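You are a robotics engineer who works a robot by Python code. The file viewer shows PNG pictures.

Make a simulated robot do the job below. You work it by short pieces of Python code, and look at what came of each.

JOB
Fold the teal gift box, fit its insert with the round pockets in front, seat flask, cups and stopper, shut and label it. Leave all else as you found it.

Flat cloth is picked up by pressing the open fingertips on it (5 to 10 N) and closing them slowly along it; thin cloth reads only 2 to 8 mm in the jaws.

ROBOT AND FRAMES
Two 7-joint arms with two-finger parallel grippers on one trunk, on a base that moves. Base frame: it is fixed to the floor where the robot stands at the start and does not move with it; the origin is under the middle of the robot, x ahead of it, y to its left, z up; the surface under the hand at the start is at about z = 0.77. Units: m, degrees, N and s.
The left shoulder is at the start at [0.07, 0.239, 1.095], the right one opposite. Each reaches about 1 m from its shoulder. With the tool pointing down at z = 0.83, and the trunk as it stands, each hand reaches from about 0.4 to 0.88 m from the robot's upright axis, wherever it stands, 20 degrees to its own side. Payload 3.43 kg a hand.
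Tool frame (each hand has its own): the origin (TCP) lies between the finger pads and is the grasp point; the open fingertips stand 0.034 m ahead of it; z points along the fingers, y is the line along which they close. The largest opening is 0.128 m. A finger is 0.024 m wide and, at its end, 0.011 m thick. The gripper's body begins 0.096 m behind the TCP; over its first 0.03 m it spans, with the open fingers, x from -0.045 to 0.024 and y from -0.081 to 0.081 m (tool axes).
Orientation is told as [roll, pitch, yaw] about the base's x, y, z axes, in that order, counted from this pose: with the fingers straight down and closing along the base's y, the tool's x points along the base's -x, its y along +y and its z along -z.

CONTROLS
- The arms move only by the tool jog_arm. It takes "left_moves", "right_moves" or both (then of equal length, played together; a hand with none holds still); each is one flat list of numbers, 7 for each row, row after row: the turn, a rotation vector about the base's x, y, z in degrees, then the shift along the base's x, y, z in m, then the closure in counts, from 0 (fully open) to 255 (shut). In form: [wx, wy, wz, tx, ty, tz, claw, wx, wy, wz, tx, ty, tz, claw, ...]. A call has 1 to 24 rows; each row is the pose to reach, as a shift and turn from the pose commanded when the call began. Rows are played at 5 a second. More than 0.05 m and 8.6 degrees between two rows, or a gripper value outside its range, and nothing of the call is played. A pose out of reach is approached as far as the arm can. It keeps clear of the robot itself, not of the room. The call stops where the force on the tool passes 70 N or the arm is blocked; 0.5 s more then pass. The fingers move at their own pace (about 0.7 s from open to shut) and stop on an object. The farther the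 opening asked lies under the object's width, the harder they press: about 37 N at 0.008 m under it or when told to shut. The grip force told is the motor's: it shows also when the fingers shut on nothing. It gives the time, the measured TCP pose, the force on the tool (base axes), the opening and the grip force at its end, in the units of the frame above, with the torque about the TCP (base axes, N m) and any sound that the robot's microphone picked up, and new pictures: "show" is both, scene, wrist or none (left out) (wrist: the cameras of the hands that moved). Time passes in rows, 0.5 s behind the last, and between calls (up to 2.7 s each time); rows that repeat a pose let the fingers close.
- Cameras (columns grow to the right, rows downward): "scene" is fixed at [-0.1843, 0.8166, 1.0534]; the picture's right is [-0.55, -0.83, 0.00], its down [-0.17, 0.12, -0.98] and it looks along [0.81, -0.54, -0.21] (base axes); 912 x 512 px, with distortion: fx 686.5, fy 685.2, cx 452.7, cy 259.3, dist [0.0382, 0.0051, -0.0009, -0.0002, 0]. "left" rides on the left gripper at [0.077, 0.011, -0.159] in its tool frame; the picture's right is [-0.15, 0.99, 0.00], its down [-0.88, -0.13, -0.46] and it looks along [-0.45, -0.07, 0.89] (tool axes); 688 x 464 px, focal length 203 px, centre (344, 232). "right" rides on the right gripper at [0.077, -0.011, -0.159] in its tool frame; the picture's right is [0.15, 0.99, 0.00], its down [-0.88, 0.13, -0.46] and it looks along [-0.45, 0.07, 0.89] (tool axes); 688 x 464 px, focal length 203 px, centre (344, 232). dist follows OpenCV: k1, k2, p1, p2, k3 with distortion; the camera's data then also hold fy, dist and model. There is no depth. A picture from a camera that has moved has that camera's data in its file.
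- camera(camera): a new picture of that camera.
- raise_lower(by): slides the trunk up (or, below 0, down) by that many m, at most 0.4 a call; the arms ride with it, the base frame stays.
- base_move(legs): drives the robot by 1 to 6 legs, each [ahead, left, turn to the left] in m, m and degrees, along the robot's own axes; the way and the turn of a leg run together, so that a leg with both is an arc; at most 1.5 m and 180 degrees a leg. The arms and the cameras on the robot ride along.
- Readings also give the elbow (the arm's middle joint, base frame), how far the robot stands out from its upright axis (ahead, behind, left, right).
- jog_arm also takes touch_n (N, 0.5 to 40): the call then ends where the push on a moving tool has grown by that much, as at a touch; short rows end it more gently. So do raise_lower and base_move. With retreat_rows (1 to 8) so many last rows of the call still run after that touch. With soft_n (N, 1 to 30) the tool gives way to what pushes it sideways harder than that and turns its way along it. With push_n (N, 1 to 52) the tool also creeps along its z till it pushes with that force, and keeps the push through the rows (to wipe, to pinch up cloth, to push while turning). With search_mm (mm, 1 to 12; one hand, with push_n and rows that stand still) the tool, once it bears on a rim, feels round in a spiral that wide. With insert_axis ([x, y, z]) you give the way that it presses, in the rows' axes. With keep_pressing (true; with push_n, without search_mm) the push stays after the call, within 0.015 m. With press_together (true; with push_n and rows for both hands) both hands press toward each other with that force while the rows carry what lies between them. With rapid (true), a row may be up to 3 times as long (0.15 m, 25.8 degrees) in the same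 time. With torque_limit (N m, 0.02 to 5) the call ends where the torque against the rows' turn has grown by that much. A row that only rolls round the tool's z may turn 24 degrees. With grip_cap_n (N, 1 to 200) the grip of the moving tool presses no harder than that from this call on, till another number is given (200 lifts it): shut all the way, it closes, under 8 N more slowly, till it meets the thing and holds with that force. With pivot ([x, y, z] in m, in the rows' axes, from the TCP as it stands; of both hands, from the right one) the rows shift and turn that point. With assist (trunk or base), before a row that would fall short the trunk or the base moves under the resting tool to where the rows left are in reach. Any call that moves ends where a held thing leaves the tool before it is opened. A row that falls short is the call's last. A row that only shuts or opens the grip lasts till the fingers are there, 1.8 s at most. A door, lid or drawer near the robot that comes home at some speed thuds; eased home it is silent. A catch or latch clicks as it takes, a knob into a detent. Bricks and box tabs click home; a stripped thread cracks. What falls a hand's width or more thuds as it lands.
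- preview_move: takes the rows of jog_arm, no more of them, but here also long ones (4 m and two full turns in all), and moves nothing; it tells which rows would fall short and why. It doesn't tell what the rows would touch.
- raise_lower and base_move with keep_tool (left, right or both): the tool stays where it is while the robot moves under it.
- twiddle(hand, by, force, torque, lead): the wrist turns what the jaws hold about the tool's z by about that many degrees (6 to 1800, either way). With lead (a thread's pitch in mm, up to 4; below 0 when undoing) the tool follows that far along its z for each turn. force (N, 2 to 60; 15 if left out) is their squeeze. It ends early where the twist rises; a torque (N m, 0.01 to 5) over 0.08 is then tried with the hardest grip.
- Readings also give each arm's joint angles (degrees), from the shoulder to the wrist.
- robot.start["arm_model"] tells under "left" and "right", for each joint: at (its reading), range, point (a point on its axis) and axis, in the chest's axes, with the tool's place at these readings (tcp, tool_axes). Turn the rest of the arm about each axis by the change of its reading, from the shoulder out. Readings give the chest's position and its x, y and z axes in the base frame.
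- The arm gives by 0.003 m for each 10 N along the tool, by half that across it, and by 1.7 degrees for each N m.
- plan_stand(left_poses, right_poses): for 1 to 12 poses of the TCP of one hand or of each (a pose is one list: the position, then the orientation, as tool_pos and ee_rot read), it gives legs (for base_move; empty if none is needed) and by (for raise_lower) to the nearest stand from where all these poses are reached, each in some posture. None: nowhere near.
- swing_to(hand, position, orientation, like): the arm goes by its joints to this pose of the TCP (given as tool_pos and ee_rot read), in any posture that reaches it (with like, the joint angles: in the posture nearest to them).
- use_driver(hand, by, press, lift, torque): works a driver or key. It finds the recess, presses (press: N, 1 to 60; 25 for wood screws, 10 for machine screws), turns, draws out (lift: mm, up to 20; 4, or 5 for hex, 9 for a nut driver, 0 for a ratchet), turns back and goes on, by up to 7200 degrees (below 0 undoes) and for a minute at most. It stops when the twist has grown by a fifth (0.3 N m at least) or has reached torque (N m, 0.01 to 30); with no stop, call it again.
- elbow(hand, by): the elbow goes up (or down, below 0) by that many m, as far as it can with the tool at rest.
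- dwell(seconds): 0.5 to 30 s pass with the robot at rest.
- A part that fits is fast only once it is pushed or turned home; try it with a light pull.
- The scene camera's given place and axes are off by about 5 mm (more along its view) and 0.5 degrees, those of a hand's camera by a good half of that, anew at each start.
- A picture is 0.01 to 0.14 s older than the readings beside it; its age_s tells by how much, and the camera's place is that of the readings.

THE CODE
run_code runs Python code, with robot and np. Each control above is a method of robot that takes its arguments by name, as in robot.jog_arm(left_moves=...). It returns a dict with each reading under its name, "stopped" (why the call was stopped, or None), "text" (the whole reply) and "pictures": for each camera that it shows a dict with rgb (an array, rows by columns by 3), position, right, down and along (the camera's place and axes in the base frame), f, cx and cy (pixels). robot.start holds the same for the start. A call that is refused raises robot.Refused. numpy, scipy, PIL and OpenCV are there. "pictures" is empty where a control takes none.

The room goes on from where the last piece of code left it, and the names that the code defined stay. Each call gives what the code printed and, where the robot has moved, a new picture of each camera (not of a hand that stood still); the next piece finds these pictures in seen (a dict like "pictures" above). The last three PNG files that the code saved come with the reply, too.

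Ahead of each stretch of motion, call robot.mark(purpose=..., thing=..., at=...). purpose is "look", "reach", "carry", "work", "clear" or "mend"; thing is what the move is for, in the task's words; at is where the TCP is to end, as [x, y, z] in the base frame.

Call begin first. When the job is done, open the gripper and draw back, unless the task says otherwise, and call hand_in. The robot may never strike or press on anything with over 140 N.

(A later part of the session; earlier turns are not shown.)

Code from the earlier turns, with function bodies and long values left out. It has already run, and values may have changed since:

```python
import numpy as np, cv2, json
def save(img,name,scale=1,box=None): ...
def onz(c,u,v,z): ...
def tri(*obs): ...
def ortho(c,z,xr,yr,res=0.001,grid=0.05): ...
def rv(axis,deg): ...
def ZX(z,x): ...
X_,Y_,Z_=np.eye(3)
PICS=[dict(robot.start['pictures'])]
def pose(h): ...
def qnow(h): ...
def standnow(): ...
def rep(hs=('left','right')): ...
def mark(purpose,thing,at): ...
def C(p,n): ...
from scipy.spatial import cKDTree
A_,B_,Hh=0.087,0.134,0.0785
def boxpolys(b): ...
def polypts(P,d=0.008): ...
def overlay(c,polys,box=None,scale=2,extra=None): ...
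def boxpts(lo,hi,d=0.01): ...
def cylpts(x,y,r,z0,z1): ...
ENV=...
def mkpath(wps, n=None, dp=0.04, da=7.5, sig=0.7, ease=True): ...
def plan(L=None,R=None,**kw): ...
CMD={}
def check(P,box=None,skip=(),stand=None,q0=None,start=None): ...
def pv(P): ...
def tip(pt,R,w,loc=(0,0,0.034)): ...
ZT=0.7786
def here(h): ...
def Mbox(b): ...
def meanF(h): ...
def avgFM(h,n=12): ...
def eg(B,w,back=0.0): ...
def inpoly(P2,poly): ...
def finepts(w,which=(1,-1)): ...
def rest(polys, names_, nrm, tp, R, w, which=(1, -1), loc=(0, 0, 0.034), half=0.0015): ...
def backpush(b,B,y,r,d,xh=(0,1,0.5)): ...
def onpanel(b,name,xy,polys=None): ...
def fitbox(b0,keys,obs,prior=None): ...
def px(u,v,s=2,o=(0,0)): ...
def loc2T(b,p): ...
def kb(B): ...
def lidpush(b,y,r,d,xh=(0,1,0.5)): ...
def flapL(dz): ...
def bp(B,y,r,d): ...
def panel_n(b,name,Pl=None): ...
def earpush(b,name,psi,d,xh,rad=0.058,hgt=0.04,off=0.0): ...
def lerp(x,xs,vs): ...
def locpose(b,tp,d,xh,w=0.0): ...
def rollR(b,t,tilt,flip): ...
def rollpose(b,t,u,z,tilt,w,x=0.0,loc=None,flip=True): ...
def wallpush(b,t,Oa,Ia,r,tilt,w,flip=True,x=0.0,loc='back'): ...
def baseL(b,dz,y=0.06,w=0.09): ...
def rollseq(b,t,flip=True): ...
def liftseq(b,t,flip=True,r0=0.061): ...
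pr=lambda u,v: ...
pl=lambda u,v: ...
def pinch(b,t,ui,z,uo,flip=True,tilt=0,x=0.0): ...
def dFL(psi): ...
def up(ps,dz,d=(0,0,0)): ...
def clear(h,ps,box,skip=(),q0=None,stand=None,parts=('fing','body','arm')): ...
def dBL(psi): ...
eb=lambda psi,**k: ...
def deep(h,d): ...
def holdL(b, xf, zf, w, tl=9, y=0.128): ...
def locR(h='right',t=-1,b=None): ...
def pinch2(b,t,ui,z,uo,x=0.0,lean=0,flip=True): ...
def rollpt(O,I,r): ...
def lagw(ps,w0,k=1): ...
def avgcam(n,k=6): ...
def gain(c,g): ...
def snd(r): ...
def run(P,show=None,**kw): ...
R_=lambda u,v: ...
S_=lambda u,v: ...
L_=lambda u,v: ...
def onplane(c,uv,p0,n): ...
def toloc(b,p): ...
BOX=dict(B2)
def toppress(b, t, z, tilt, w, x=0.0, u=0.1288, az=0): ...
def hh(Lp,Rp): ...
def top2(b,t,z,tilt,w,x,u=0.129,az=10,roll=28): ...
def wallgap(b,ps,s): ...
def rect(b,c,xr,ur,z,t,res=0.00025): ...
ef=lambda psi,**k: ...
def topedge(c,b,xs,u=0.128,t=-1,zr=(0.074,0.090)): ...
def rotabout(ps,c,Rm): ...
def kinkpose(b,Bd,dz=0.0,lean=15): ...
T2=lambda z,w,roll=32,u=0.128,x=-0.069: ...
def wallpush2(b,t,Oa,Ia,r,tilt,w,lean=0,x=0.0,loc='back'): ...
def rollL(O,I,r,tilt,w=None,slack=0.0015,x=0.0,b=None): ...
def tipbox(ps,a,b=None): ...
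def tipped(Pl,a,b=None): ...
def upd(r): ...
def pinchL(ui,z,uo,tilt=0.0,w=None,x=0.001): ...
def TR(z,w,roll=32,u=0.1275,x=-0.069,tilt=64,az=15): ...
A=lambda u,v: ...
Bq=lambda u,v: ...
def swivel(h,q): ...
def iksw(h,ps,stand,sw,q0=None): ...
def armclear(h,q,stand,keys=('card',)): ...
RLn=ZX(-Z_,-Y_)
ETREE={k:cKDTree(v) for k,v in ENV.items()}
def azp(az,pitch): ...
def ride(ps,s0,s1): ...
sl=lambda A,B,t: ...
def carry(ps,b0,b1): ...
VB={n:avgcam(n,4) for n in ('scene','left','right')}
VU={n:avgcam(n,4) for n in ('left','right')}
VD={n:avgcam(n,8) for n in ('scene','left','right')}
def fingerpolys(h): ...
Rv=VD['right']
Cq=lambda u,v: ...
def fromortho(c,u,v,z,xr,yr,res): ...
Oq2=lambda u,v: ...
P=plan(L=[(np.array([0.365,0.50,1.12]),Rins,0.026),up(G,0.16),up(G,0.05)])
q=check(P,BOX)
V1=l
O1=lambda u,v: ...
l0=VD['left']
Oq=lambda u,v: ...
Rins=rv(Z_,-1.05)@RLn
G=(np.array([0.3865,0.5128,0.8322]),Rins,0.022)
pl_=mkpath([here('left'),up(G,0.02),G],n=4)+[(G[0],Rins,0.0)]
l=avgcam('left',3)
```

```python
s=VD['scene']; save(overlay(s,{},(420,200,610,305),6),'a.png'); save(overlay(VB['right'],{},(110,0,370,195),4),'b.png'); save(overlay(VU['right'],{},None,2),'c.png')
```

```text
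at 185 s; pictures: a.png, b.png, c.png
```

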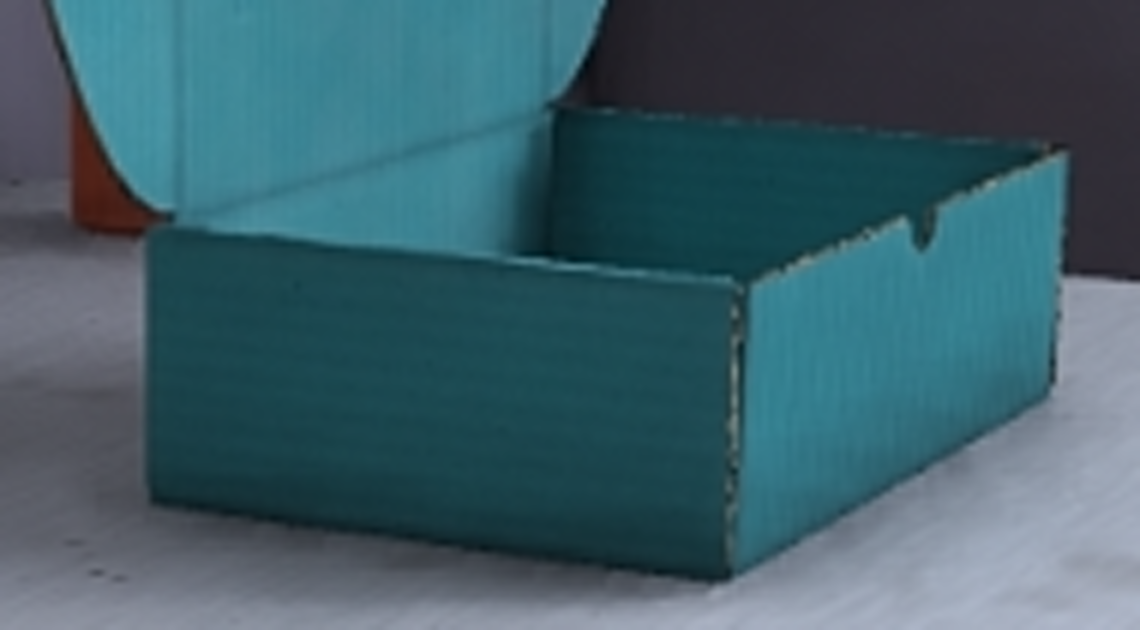

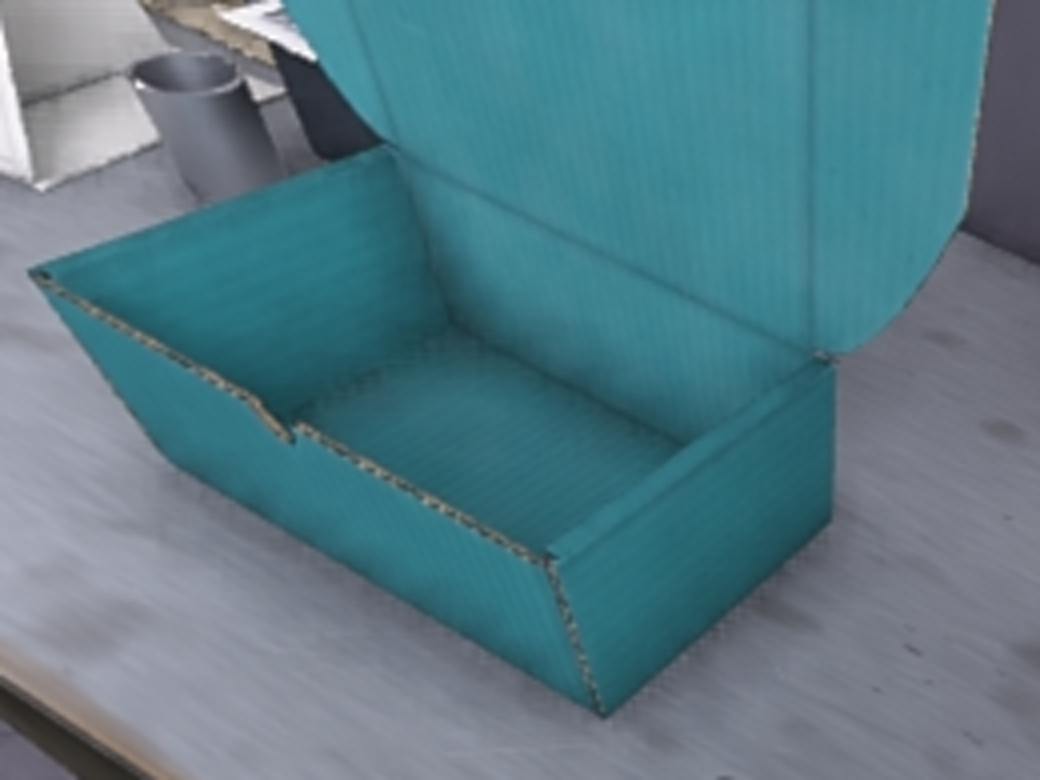

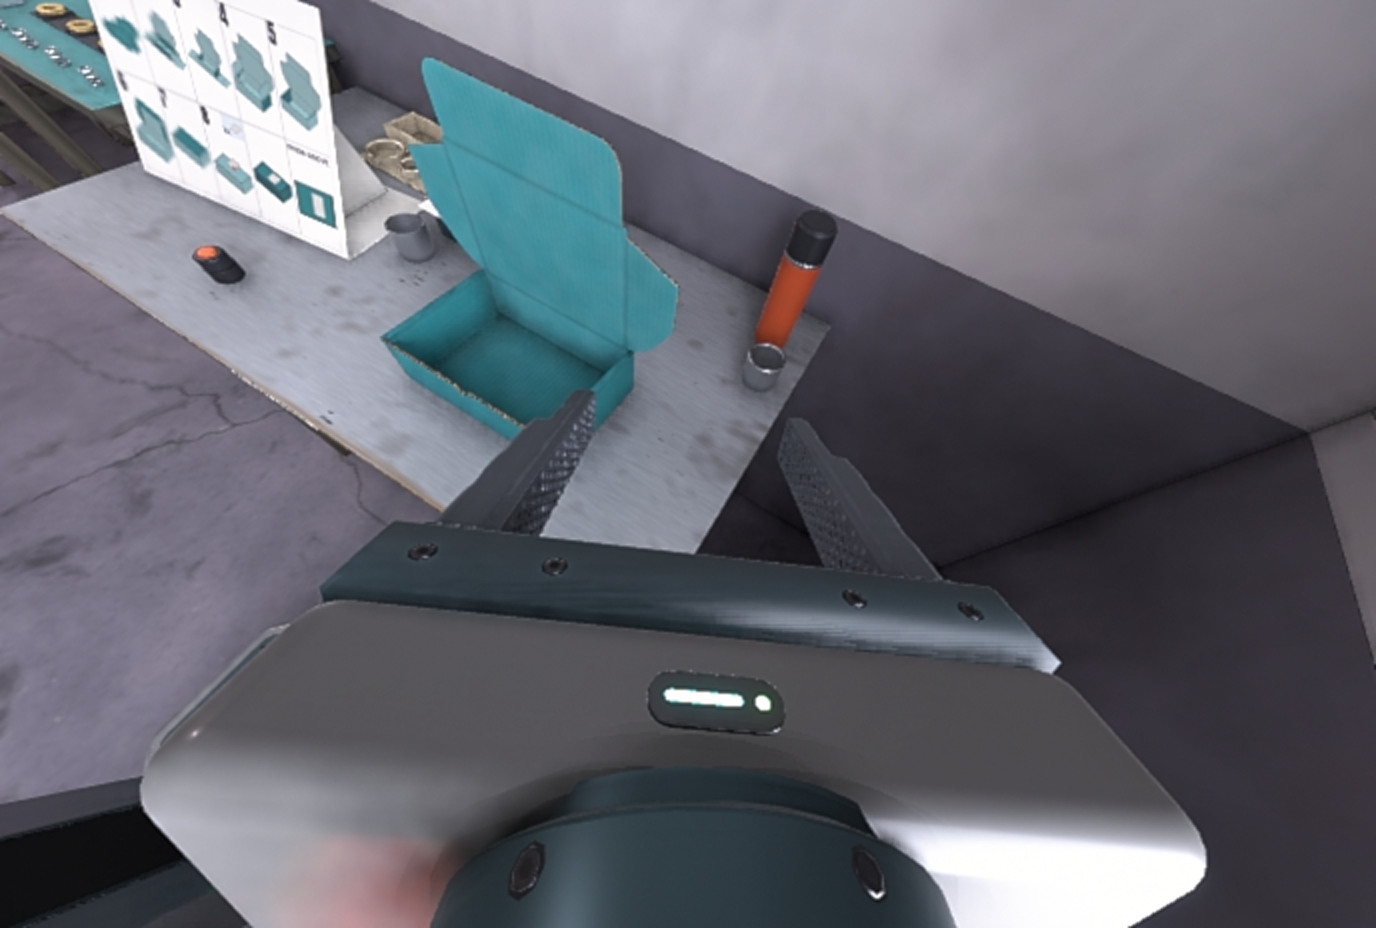

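```python
print(A_,B_,Hh)
Sq=lambda u,v:px(u,v,6,(420,200)); Rq=lambda u,v:px(u,v,4,(110,0)); rb=VB['right']
for nm,o in [('FLtop',[(s,*Sq(748,288)),(rb,*Rq(28,272))]),('FRtop',[(s,*Sq(1068,152)),(rb,*Rq(549,560))]),('FRbot',[(s,*Sq(1053,392)),(rb,*Rq(600,714))]),('FLbot',[(s,*Sq(735,576)),(rb,*Rq(172,464))])]:
    print(nm,tri(*o))
for nm,c,uv in [('BLbot',s,Sq(152,502)),('FLbot',s,Sq(727,578)),('FRbot',rb,Rq(605,716)),('BRbot',rb,Rq(832,520)),('FLb',rb,Rq(172,464))]: print(nm,onz(c,*uv,ZT+0.001))
```

```text
0.087 0.134 0.0785
FLtop (array([-0.0257,  0.1414,  0.8595]), [array([-0.7, -0.9]), array([0.1, 1.3])])
FRtop (array([-0.0293, -0.1222,  0.8605]), [array([-1.1, -1. ]), array([-0.5,  2.1])])
FRbot (array([-0.0286, -0.1217,  0.7827]), [array([-0.8, -0.6]), array([-0.4,  1.1])])
FLbot (array([-0.0241,  0.1395,  0.781 ]), [array([-0.5, -0.4]), array([-0.1,  0.6])])
BLbot [0.1511 0.1392 0.7796]
FLbot [-0.0229  0.1398  0.7796]
FRbot [-0.0242 -0.1206  0.7796]
BRbot [ 0.1511 -0.1244  0.7796]
FLb [-0.0221  0.143   0.7796]
at 185 s; pictures: none, as the robot has not moved
```

```python
BOX.update(x=0.0638,y=0.007,yaw=-0.7,F=87.5)
def heldcheck(ps_list,pts_tool,box,skip=()):
    tr={k:ETREE[k] for k in ENV if k not in skip}; tr.update({'b_'+k:cKDTree(polypts(v)) for k,v in boxpolys(box).items() if k not in skip}); best={}
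    for i,(p,R,w) in enumerate(ps_list):
        Q=pts_tool@R.T+p
        for k,t in tr.items():
            d=t.query(Q)[0].min()
            if d<best.get(k,(9,))[0]: best[k]=(d,i)
    print('  held:',', '.join('%s %.3f@%d'%(k,d,i) for k,(d,i) in sorted(best.items(),key=lambda t:t[1][0]) if d<0.05))
insP=boxpts((-0.0765,-0.1165,0),(0.0765,0.1165,0.032),0.01)@rv(Z_,-1.05).T+[0.3808,0.5128,ZT]
insT=(insP-G[0])@Rins
Rb_=rv(Z_,BOX['yaw'])@RLn
IN=(np.array([BOX['x']+0.0057,BOX['y'],0.8352]),Rb_,0.0)
w_=lambda x,y,z,R=Rb_:(np.array([x,y,z]),R,0.0)
P=plan(L=[w_(0.385,0.512,0.89,Rins),w_(0.375,0.49,1.02,Rins),w_(0.345,0.41,1.15),w_(0.22,0.28,1.195),w_(0.07,0.16,1.185),w_(0.015,0.06,1.10),w_(0.04,0.01,0.99),up(IN,0.10,(-0.012,0,0))],dp=0.045,sig=0.8)
check(P,BOX); heldcheck(P['left'],insT,BOX); pv(P)
```

```text
rows 25 ik {'left': array([0.   , 0.001])} q {'left': array([  70.,   -1., -110.,  107., -115.,   78.,   28.])}
  near: l-body-b_tuck 0.012@24, l-body-b_lid 0.016@24, l-body-wall 0.024@0
  held: b_F 0.022@24, b_lid 0.024@24, b_IR 0.024@24, b_IL 0.025@24, b_DR 0.025@24, b_DL 0.025@24, b_tuck 0.025@16, b_OR 0.028@24, b_OL 0.028@24, b_FR 0.029@24, b_FL 0.029@24, b_BR 0.030@24, b_BL 0.030@24, b_B 0.032@24, card 0.032@0, wall 0.037@0, disp 0.048@1
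every row is in reach
at 185 s; pictures: scene
```

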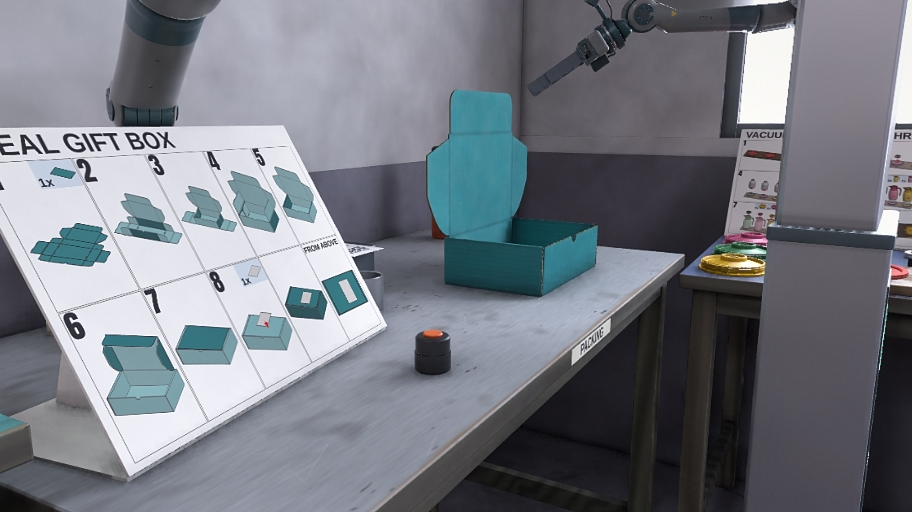

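```python
P=plan(L=[w_(0.385,0.512,0.89,Rins),w_(0.375,0.49,1.02,Rins),w_(0.345,0.41,1.15),w_(0.22,0.28,1.195),w_(0.07,0.16,1.185),w_(0.015,0.06,1.10),w_(0.04,0.01,0.99),up(IN,0.10,(-0.010,0,0))],dp=0.0485,sig=0.8)
print(len(P['left']),max(np.linalg.norm(a[0]-b[0]) for a,b in zip(P['left'][:-1],P['left'][1:])))
mark('carry','insert',IN[0])
r=run(P); rep(['left'])
l=avgcam('left',5); V2=l
save(l['rgb'],'a.png',2)
```

```text
23 0.047504868889215436
t 190.4 stopped: None []
  l p [0.0581 0.0072 0.9363] z [-0.003  0.002 -1.   ] x [-0.013 -1.    -0.002] F [ 0.2  0.1 -1.1] M [ 0.04 -0.01  0.03] w 0.0073 g 36.7 q [  71.   -1. -111.  108. -115.   78.   29.]
at 190 s; pictures: scene, left, a.png
```

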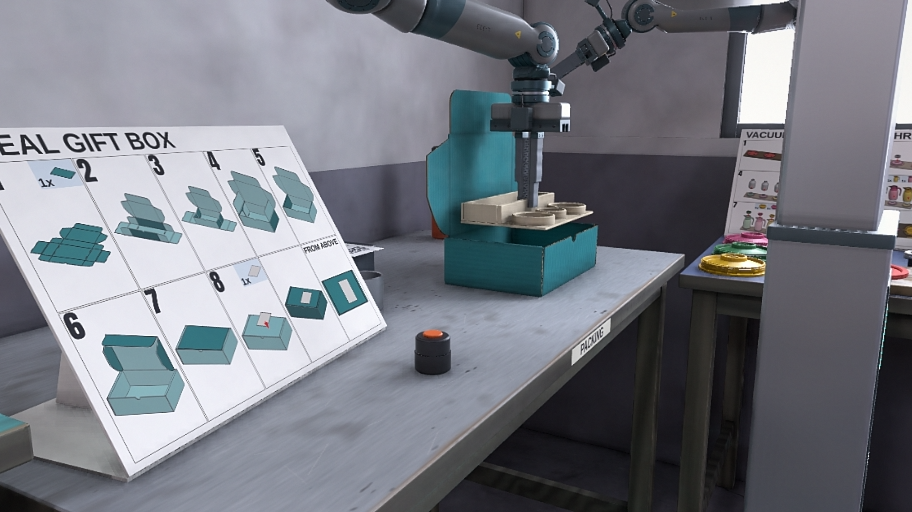

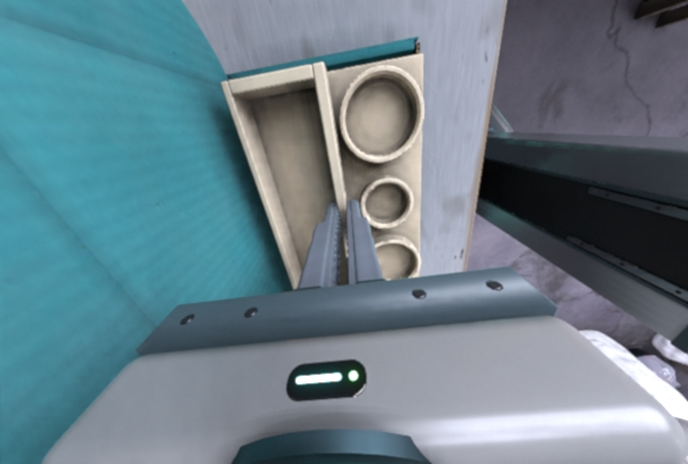

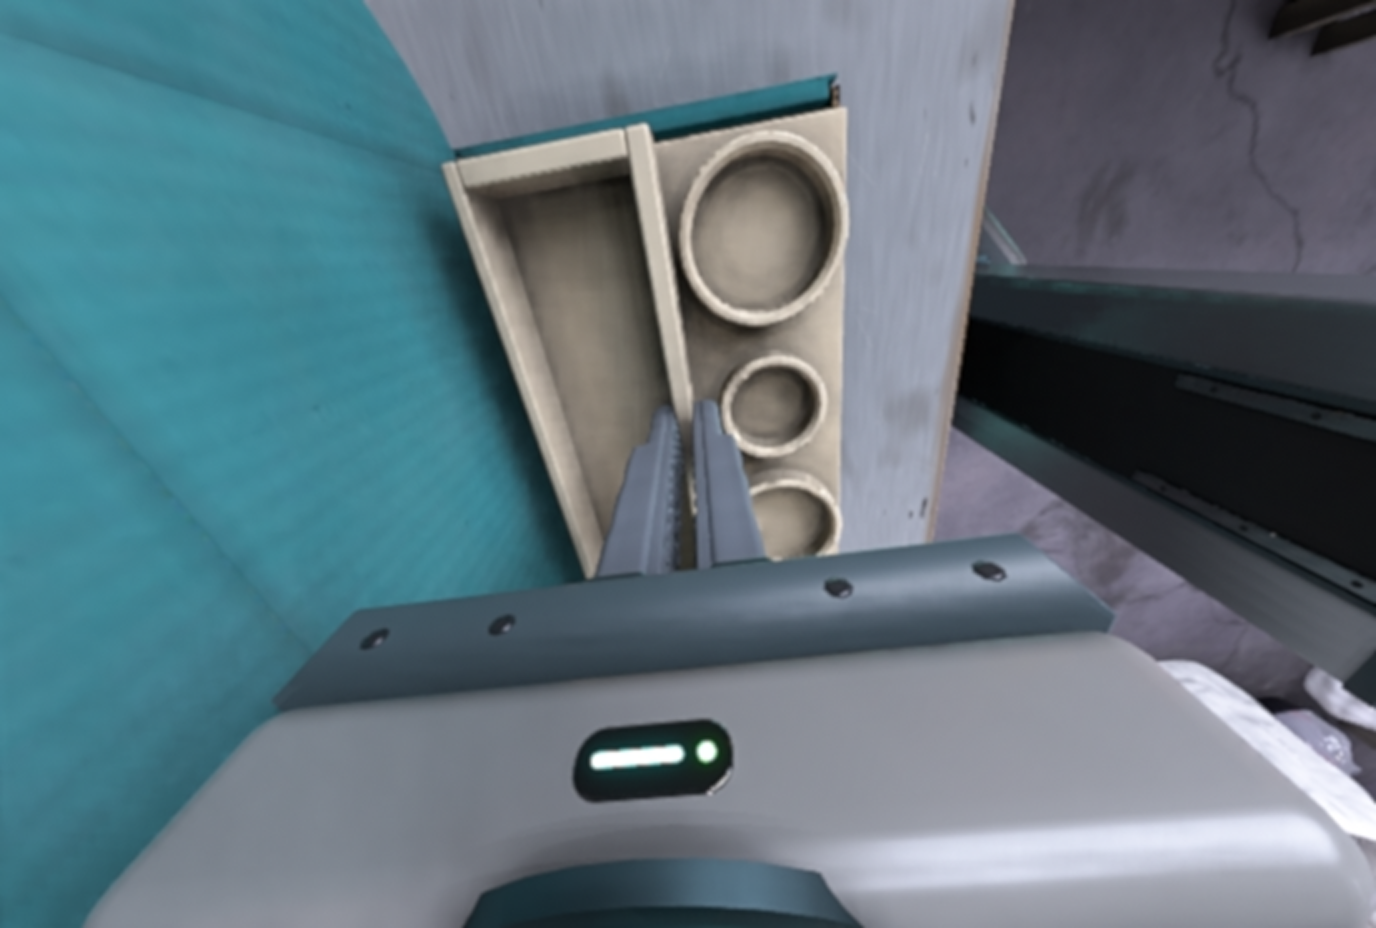

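```python
zb=pose('left')[0][2]-(0.8342-ZT)
print(zb)
a=ortho(V2,0.8605,(-0.06,0.19),(-0.16,-0.06),0.00025,0.01); b=ortho(V2,zb+0.003,(-0.06,0.19),(-0.16,-0.06),0.00025,0.01); c=ortho(V2,zb+0.032,(-0.06,0.19),(-0.16,-0.06),0.00025,0.01)
save(np.hstack([a,b,c]),'a.png')
s=avgcam('scene',4); save(s['rgb'],'b.png',6,(425,170,615,305))
rr=avgcam('right',4); save(rr['rgb'],'c.png',4,(20,130,280,340))
```

```text
0.8806999999999999
at 190 s; pictures: a.png, b.png, c.png
```

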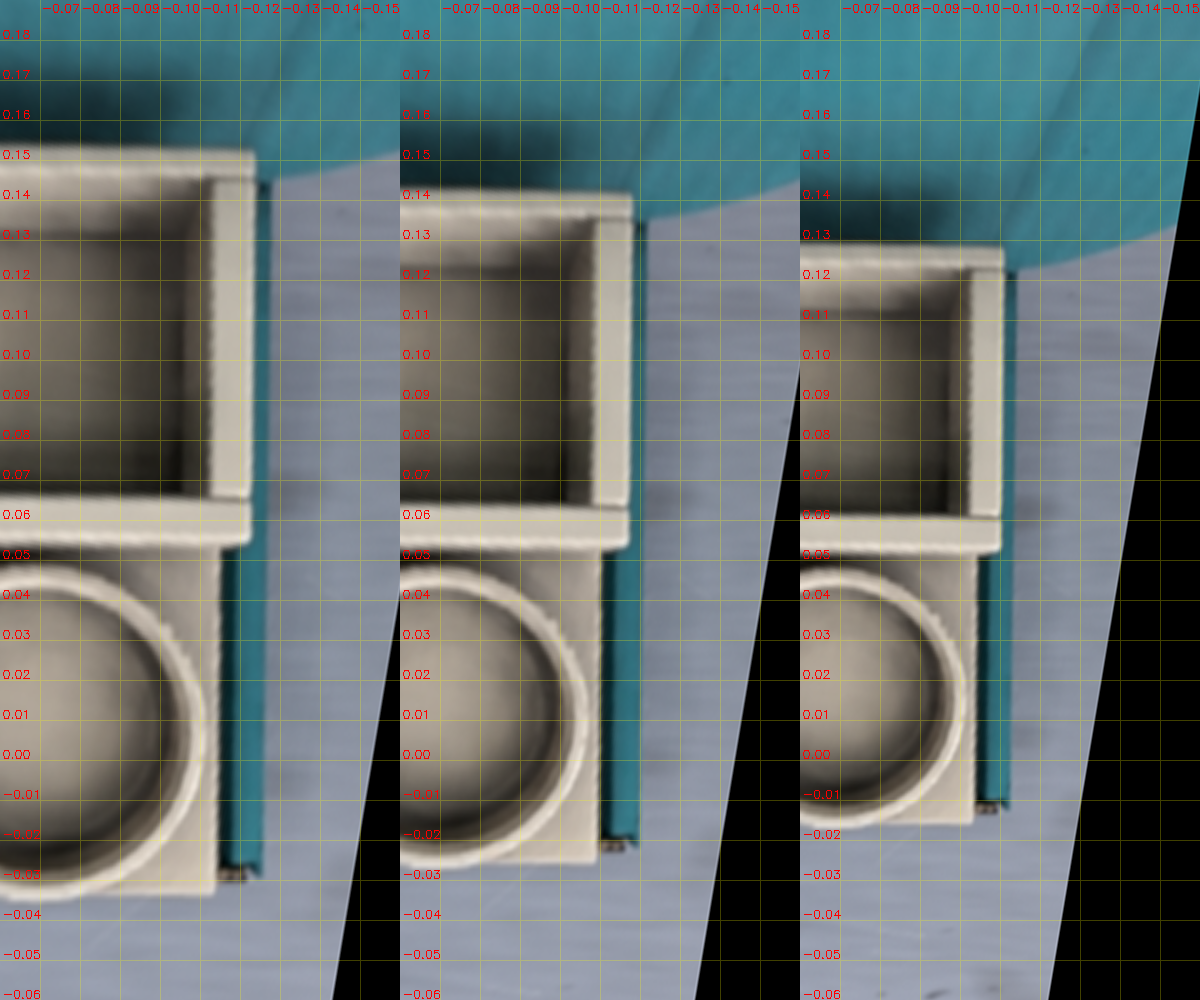

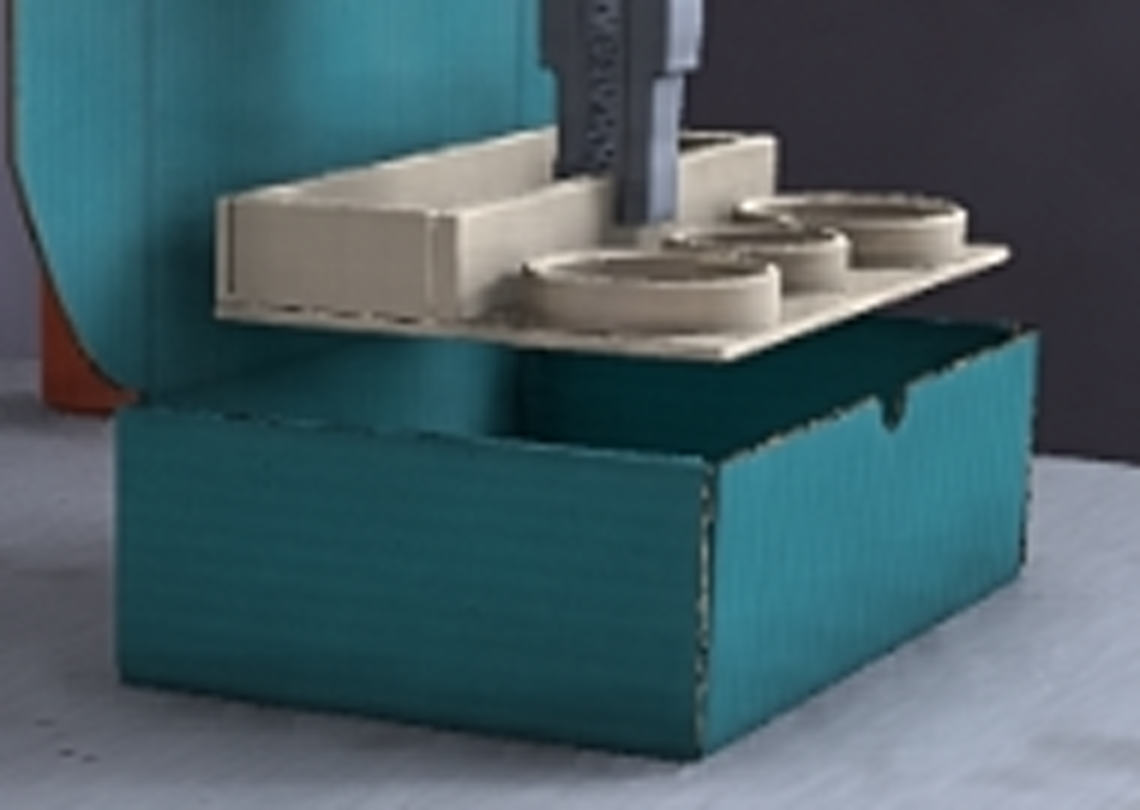

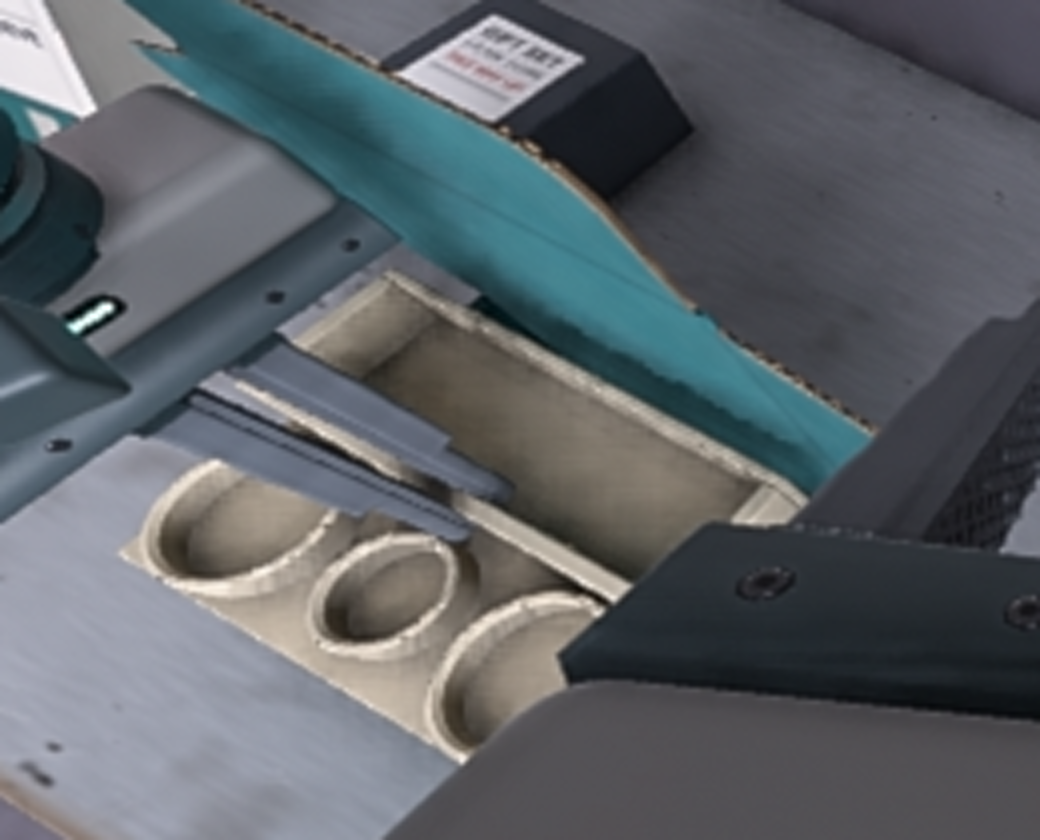

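```python
h0=here('left'); d=np.array([0.0068,0.001,0])
Rn=rv(Z_,-0.2)@h0[1]
pl_=mkpath([h0,(h0[0]+d+[0,0,-0.015],Rn,0),(h0[0]+d+[0,0,-0.093],Rn,0)],dp=0.025,sig=0.3)+[(h0[0]+d+[0,0,-0.0992],Rn,0)]
mark('carry','insert',pl_[-1][0])
r=run({'left':pl_}); rep(['left'])
l=avgcam('left',5); V3=l
save(l['rgb'],'a.png',2)
a=ortho(V3,0.8605,(-0.06,0.19),(-0.16,-0.06),0.00025,0.01); b=ortho(V3,0.7845,(-0.06,0.19),(-0.16,-0.06),0.00025,0.01); c=ortho(V3,0.8135,(-0.06,0.19),(-0.16,-0.06),0.00025,0.01)
save(np.hstack([a,b,c]),'b.png')
```

```text
t 192.1 stopped: None []
  l p [0.0663 0.0082 0.8376] z [-0.002  0.002 -1.   ] x [-0.013 -1.    -0.002] F [-0.7  0.4  0. ] M [ 0.   -0.04  0.01] w 0.0073 g 37.0 q [  63.   -2. -116.   96. -122.   71.   23.]
at 192 s; pictures: scene, left, a.png, b.png
```

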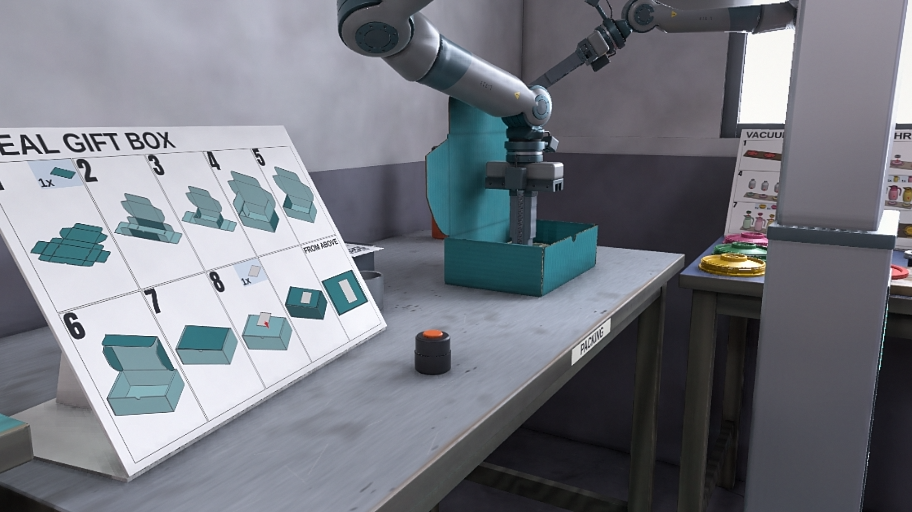

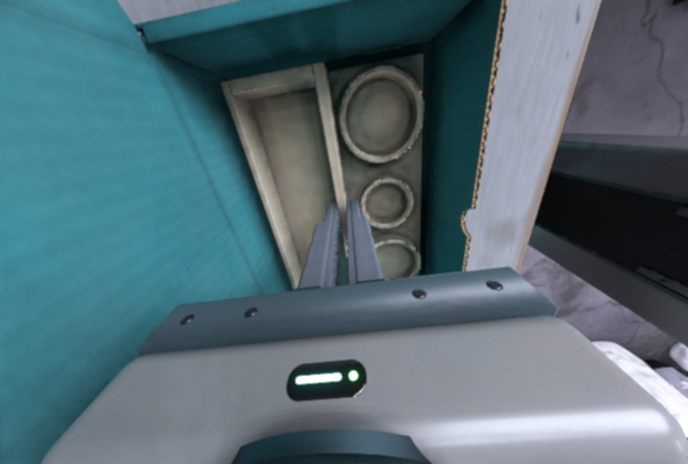

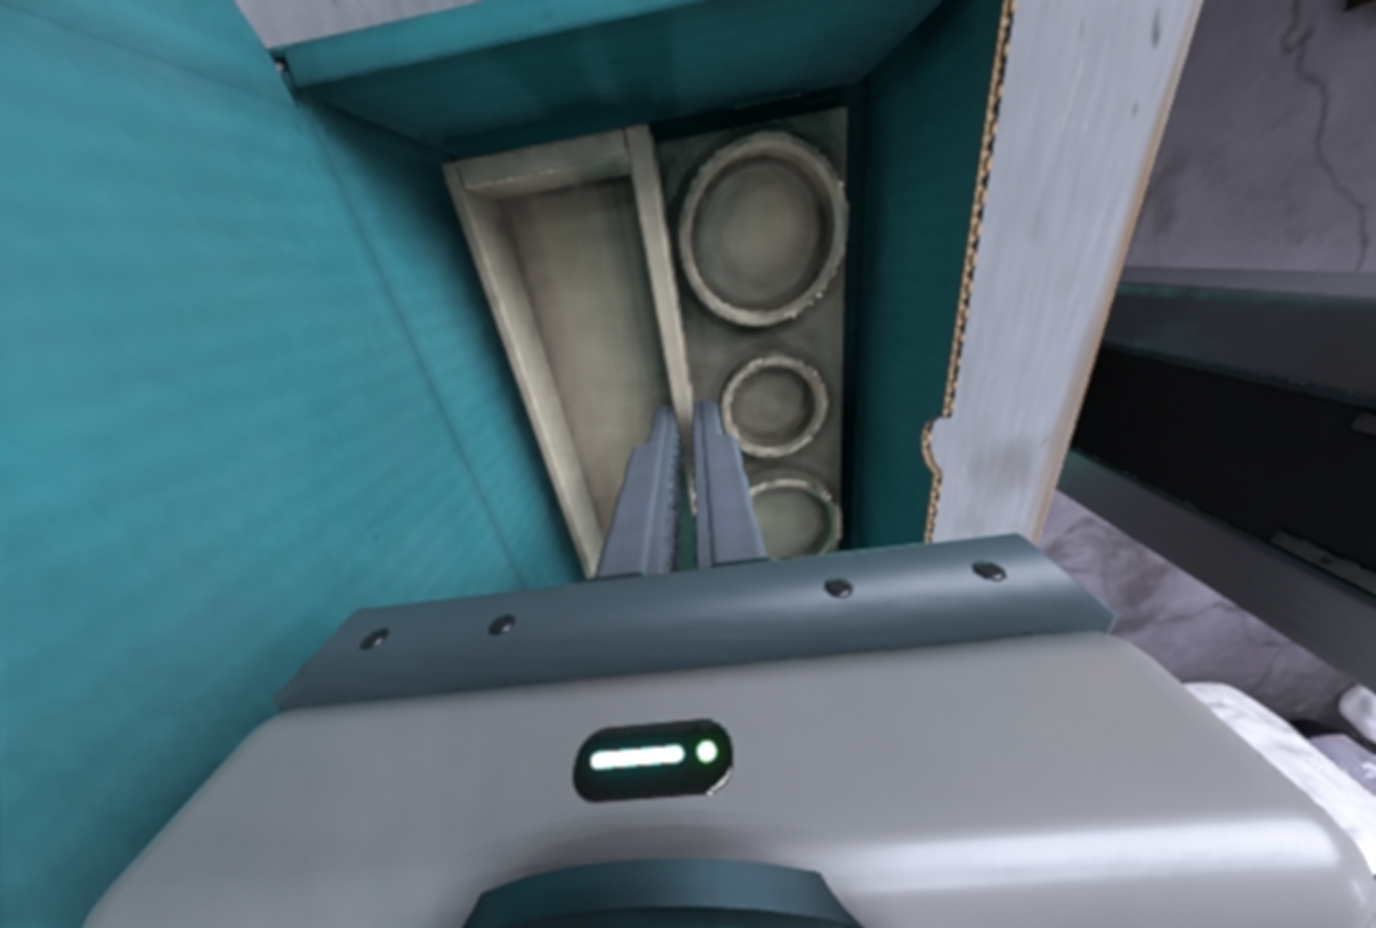

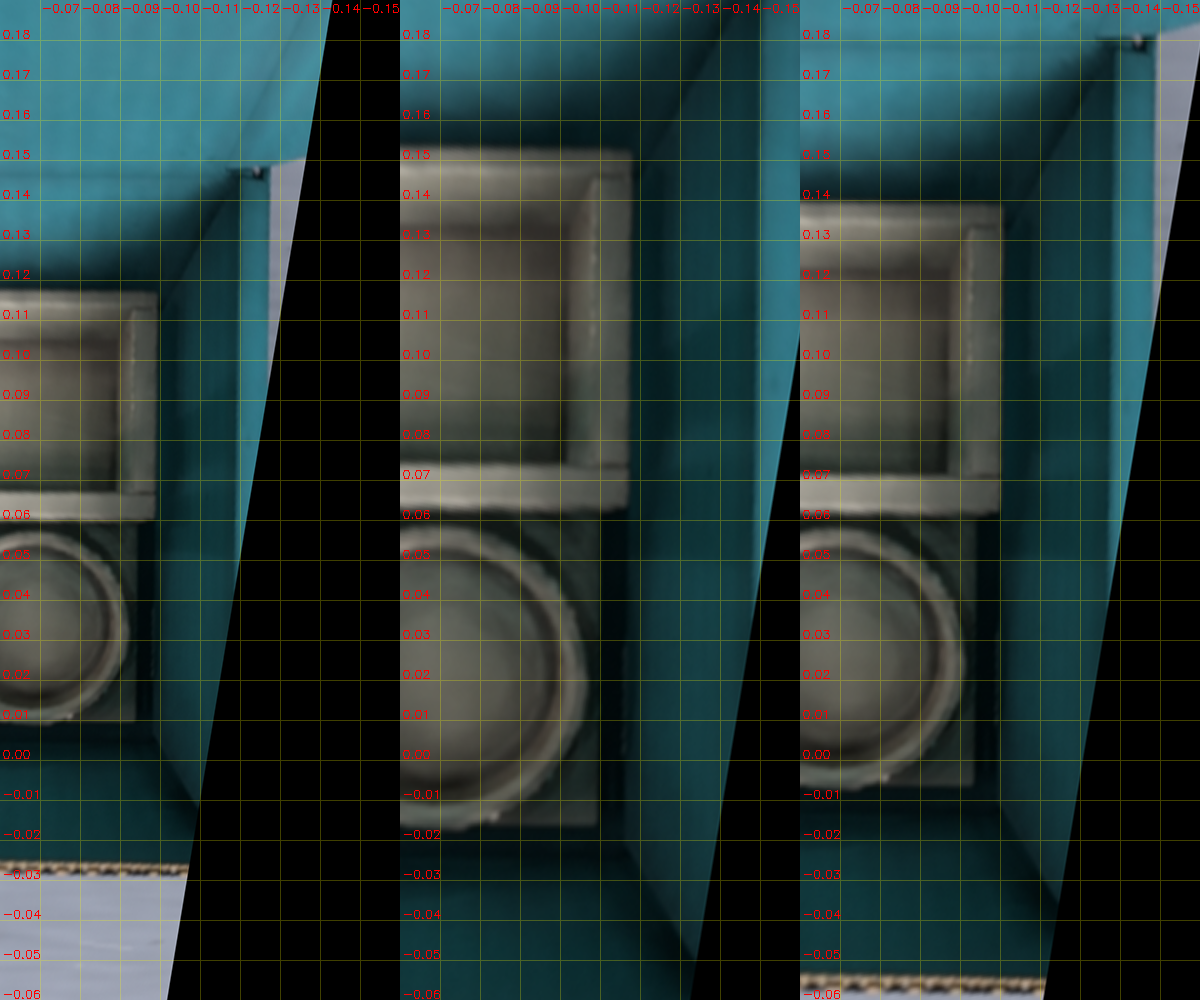

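```python
BOX.update(x=0.0605,y=0.0085,yaw=-0.8,F=88)
INS=dict(x=0.0605,y=0.0072,yaw=-0.6)
save(rr['rgb'],'a.png',8,(300,145,390,275)); save(VU['right']['rgb'],'b.png',8,(355,95,435,205)); save(np.hstack([ortho(VB['left'],0.834,(0.11,0.26),(0.24,0.40),0.0003,0.01),ortho(l0,0.834,(0.11,0.26),(0.24,0.40),0.0003,0.01)]),'c.png')
```

```text
at 192 s; pictures: a.png, b.png, c.png
```

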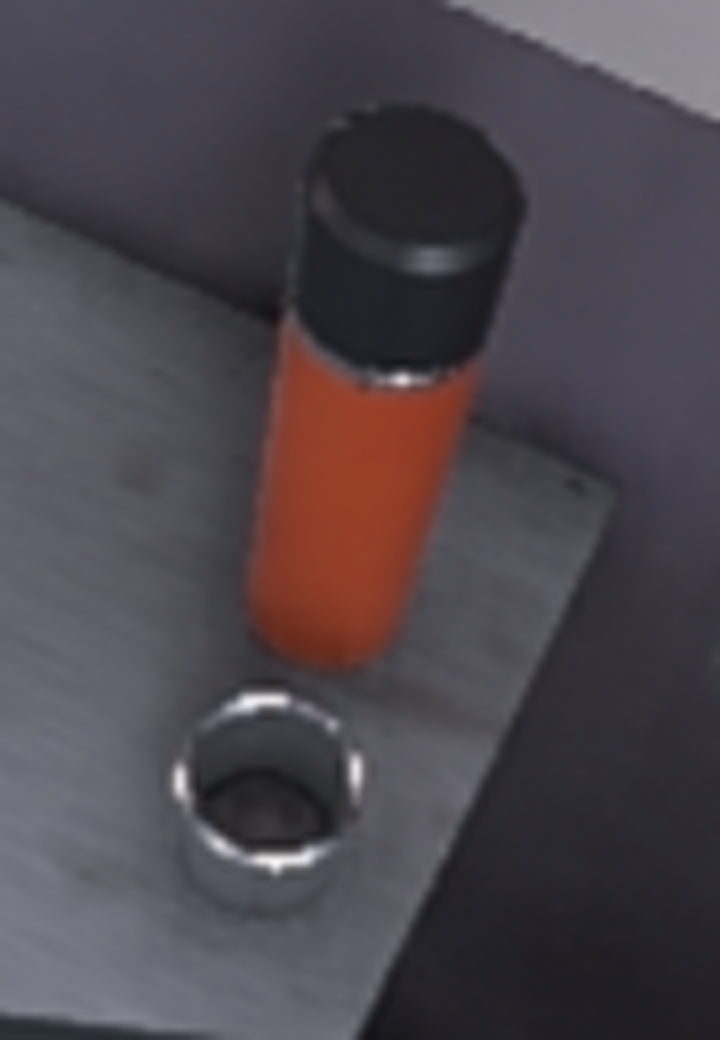

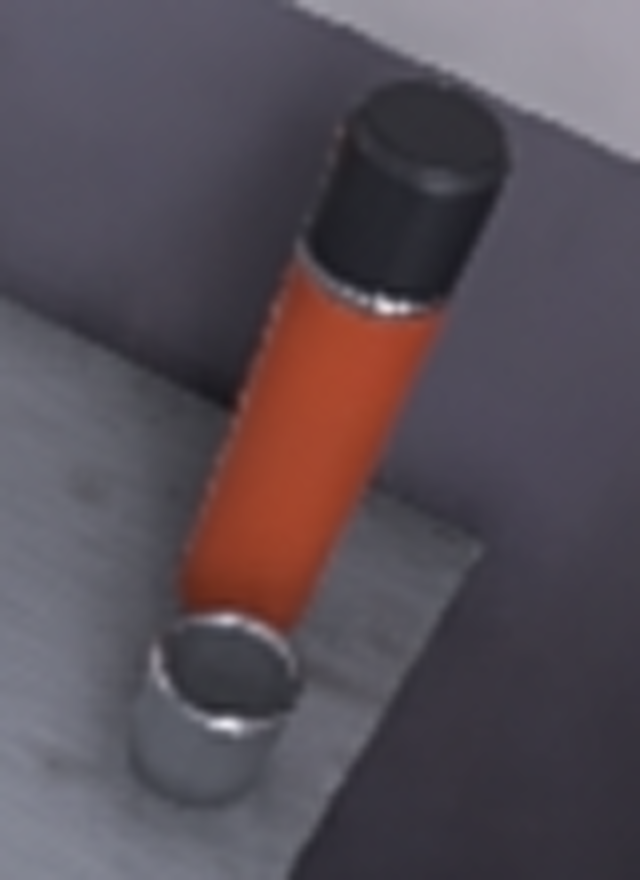

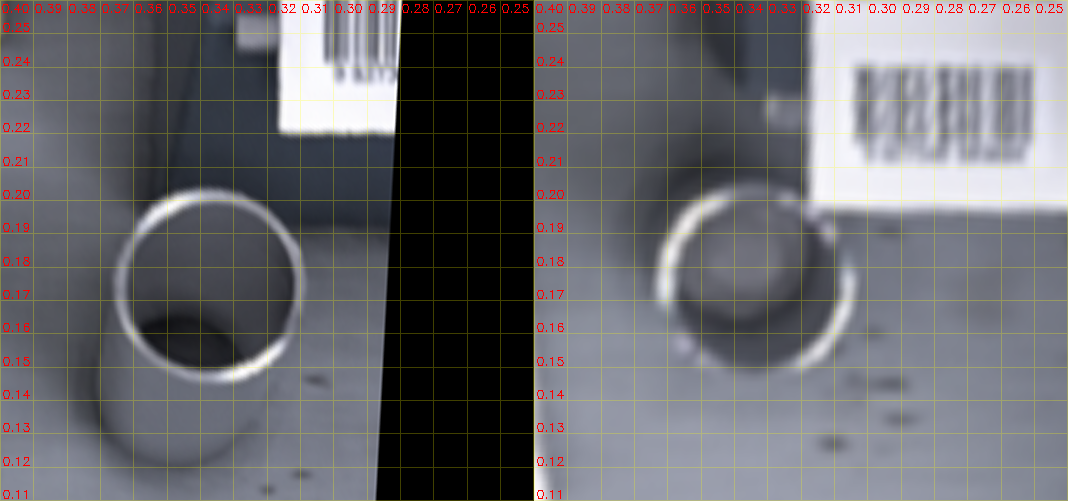

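```python
ru=VU['right']; Aq=lambda u,v:px(u,v,8,(300,145)); Uq=lambda u,v:px(u,v,8,(355,95))
s0=C(PICS[2]['scene'],'scene'); S4=lambda u,v:px(u,v,4,(230,100))
print('flask top',tri((rr,*Aq(415,178)),(ru,*Uq(430,128)),(s0,*S4(857,187))))
print('cupR rim',tri((rr,*Aq(268,779)),(ru,*Uq(227,672)),(s0,*S4(1022,466))))
oL=lambda c,u,v:fromortho(c,u,v,0.834,(0.11,0.26),(0.24,0.40),0.0003)
print('cupL rim',tri((VB['left'],*oL(VB['left'],209,285)),(l0,*oL(l0,756-534,279)),(VB['right'],*Rq(186,74))))
print('label FL',tri((VB['left'],*oL(VB['left'],280,132)),(l0,*oL(l0,811-534,210))))
def circ(x,y,z,r,n=24): a=np.linspace(0,2*np.pi,n,endpoint=False); return np.c_[x+r*np.cos(a),y+r*np.sin(a),np.full(n,z)]
print('stop',tri((VB['left'],*px(515,290,1.5)),(s,*px(649,500,1.5)),(l0,484,152.5)))
```

```text
flask top (array([ 0.3764, -0.2585,  0.9913]), [array([-0.3,  0.7]), array([ 0.4, -0.6]), array([-0.2,  0.1])])
cupR rim (array([ 0.2799, -0.28  ,  0.8343]), [array([0.1, 0.7]), array([ 0.1, -0.5]), array([-0.2,  0.1])])
cupL rim (array([0.1764, 0.3348, 0.8315]), [array([-0.8, -2.1]), array([-0.3,  1. ]), array([-0.2,  0. ])])
label FL (array([0.201 , 0.3215, 0.8552]), [array([-0.9, -1.9]), array([-0.1,  0.9])])
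stop (array([-0.0359,  0.496 ,  0.8216]), [array([0.5, 0.5]), array([ 2.9, -1.5]), array([-1.9,  0.7])])
at 192 s; pictures: none, as the robot has not moved
```

```python
FL=np.array([0.3764,-0.2585]); CR=np.array([0.2799,-0.280]); CL=np.array([0.1764,0.3348]); SP=np.array([-0.0359,0.496])
ENV['flask']=cylpts(*FL,0.029,ZT,0.992); ENV['cupR']=cylpts(*CR,0.0285,ZT,0.835); ENV['cupL']=cylpts(*CL,0.0285,ZT,0.835); ENV['stop']=cylpts(*SP,0.02,ZT,0.824)
ENV['disp']=np.vstack([boxpts((0.232,0.222,ZT),(0.342,0.342,0.854),0.008),boxpts((0.201,0.2425,0.854),(0.316,0.3215,0.856),0.005),boxpts((0.222,0.232,0.85),(0.232,0.332,0.854),0.005)])
ETREE={k:cKDTree(v) for k,v in ENV.items()}
Rflip=ZX(-Z_,X_)
RcL=rv(Y_,-20)@Rflip
GcL=tip([CL[0]+0.003,CL[1],0.813],RcL,0.072)
back=lambda ps,d,w=None:(ps[0]-ps[1][:,2]*d,ps[1],ps[2] if w is None else w)
h0=here('left'); o=(h0[0],h0[1],0.022)
wl=[o,up(o,0.065,(-0.008,0,0)),(np.array([0.02,0.10,0.94]),sl(h0[1],RcL,0.25),0.04),(np.array([0.05,0.27,0.93]),sl(h0[1],RcL,0.8),0.065),back(GcL,0.055,0.076)]
for az,be in ((25,5),(35,5),(15,5),(25,12)):
    Rf=ZX(azp(az,be),Z_); Gf=tip(np.r_[FL,0.886]+0.007*Rf[:,2],Rf,0.085)
    wr=[here('right'),(back(Gf,0.10)[0]+[0,0,0.06],sl(here('right')[1],Rf,0.7),0.09),back(Gf,0.065)]
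    pl_=[o]+mkpath(wl); pr_=mkpath(wr,n=len(pl_))
    P={'left':pl_,'right':pr_}; print(az,be); check(P,BOX); pv({'right':pr_+mkpath([pr_[-1],Gf])})
```

```text
25 5
rows 17 ik {'left': array([0.   , 0.004]), 'right': array([0., 0.])} q {'left': array([  56.,   48., -106.,  128., -155.,   77.,   98.]), 'right': array([  17.,   52.,  -58.,   72., -139.,  -36.,   13.])}
  near: l-body-b_lid 0.001@0, l-body-b_tuck 0.003@1, l-arm-b_tuck 0.007@0, l-fing-b_base 0.021@0, l-fing-card 0.021@16, l-fing-table 0.023@0, l-fing-cupL 0.032@16, l-fing-disp 0.032@16
every row is in reach
35 5
rows 17 ik {'left': array([0.   , 0.004]), 'right': array([0.   , 0.003])} q {'left': array([  56.,   48., -106.,  128., -155.,   77.,   98.]), 'right': array([  29.,   53.,  -74.,   60., -147.,  -49.,   27.])}
  near: l-body-b_lid 0.001@0, l-body-b_tuck 0.003@1, l-arm-b_tuck 0.007@0, l-fing-b_base 0.021@0, l-fing-card 0.021@16, l-fing-table 0.023@0, l-fing-cupL 0.032@16, l-fing-disp 0.032@16
every row is in reach
15 5
rows 17 ik {'left': array([0.   , 0.004]), 'right': array([0.   , 0.001])} q {'left': array([  56.,   48., -106.,  128., -155.,   77.,   98.]), 'right': array([   2.,   44.,  -34.,   81., -139.,  -23.,    1.])}
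  near: l-body-b_lid 0.001@0, l-body-b_tuck 0.003@1, l-arm-b_tuck 0.007@0, l-fing-b_base 0.021@0, l-fing-card 0.021@16, l-fing-table 0.023@0, l-fing-cupL 0.032@16, l-fing-disp 0.032@16
every row is in reach
25 12
rows 17 ik {'left': array([0.   , 0.004]), 'right': array([0.   , 0.001])} q {'left': array([  56.,   48., -106.,  128., -155.,   77.,   98.]), 'right': array([  20.,   57.,  -62.,   80., -132.,  -26.,    9.])}
  near: l-body-b_lid 0.001@0, l-body-b_tuck 0.003@1, l-arm-b_tuck 0.007@0, l-fing-b_base 0.021@0, l-fing-card 0.021@16, l-fing-table 0.023@0, l-fing-cupL 0.032@16, l-fing-disp 0.032@16
every row is in reach
at 192 s; pictures: scene
```

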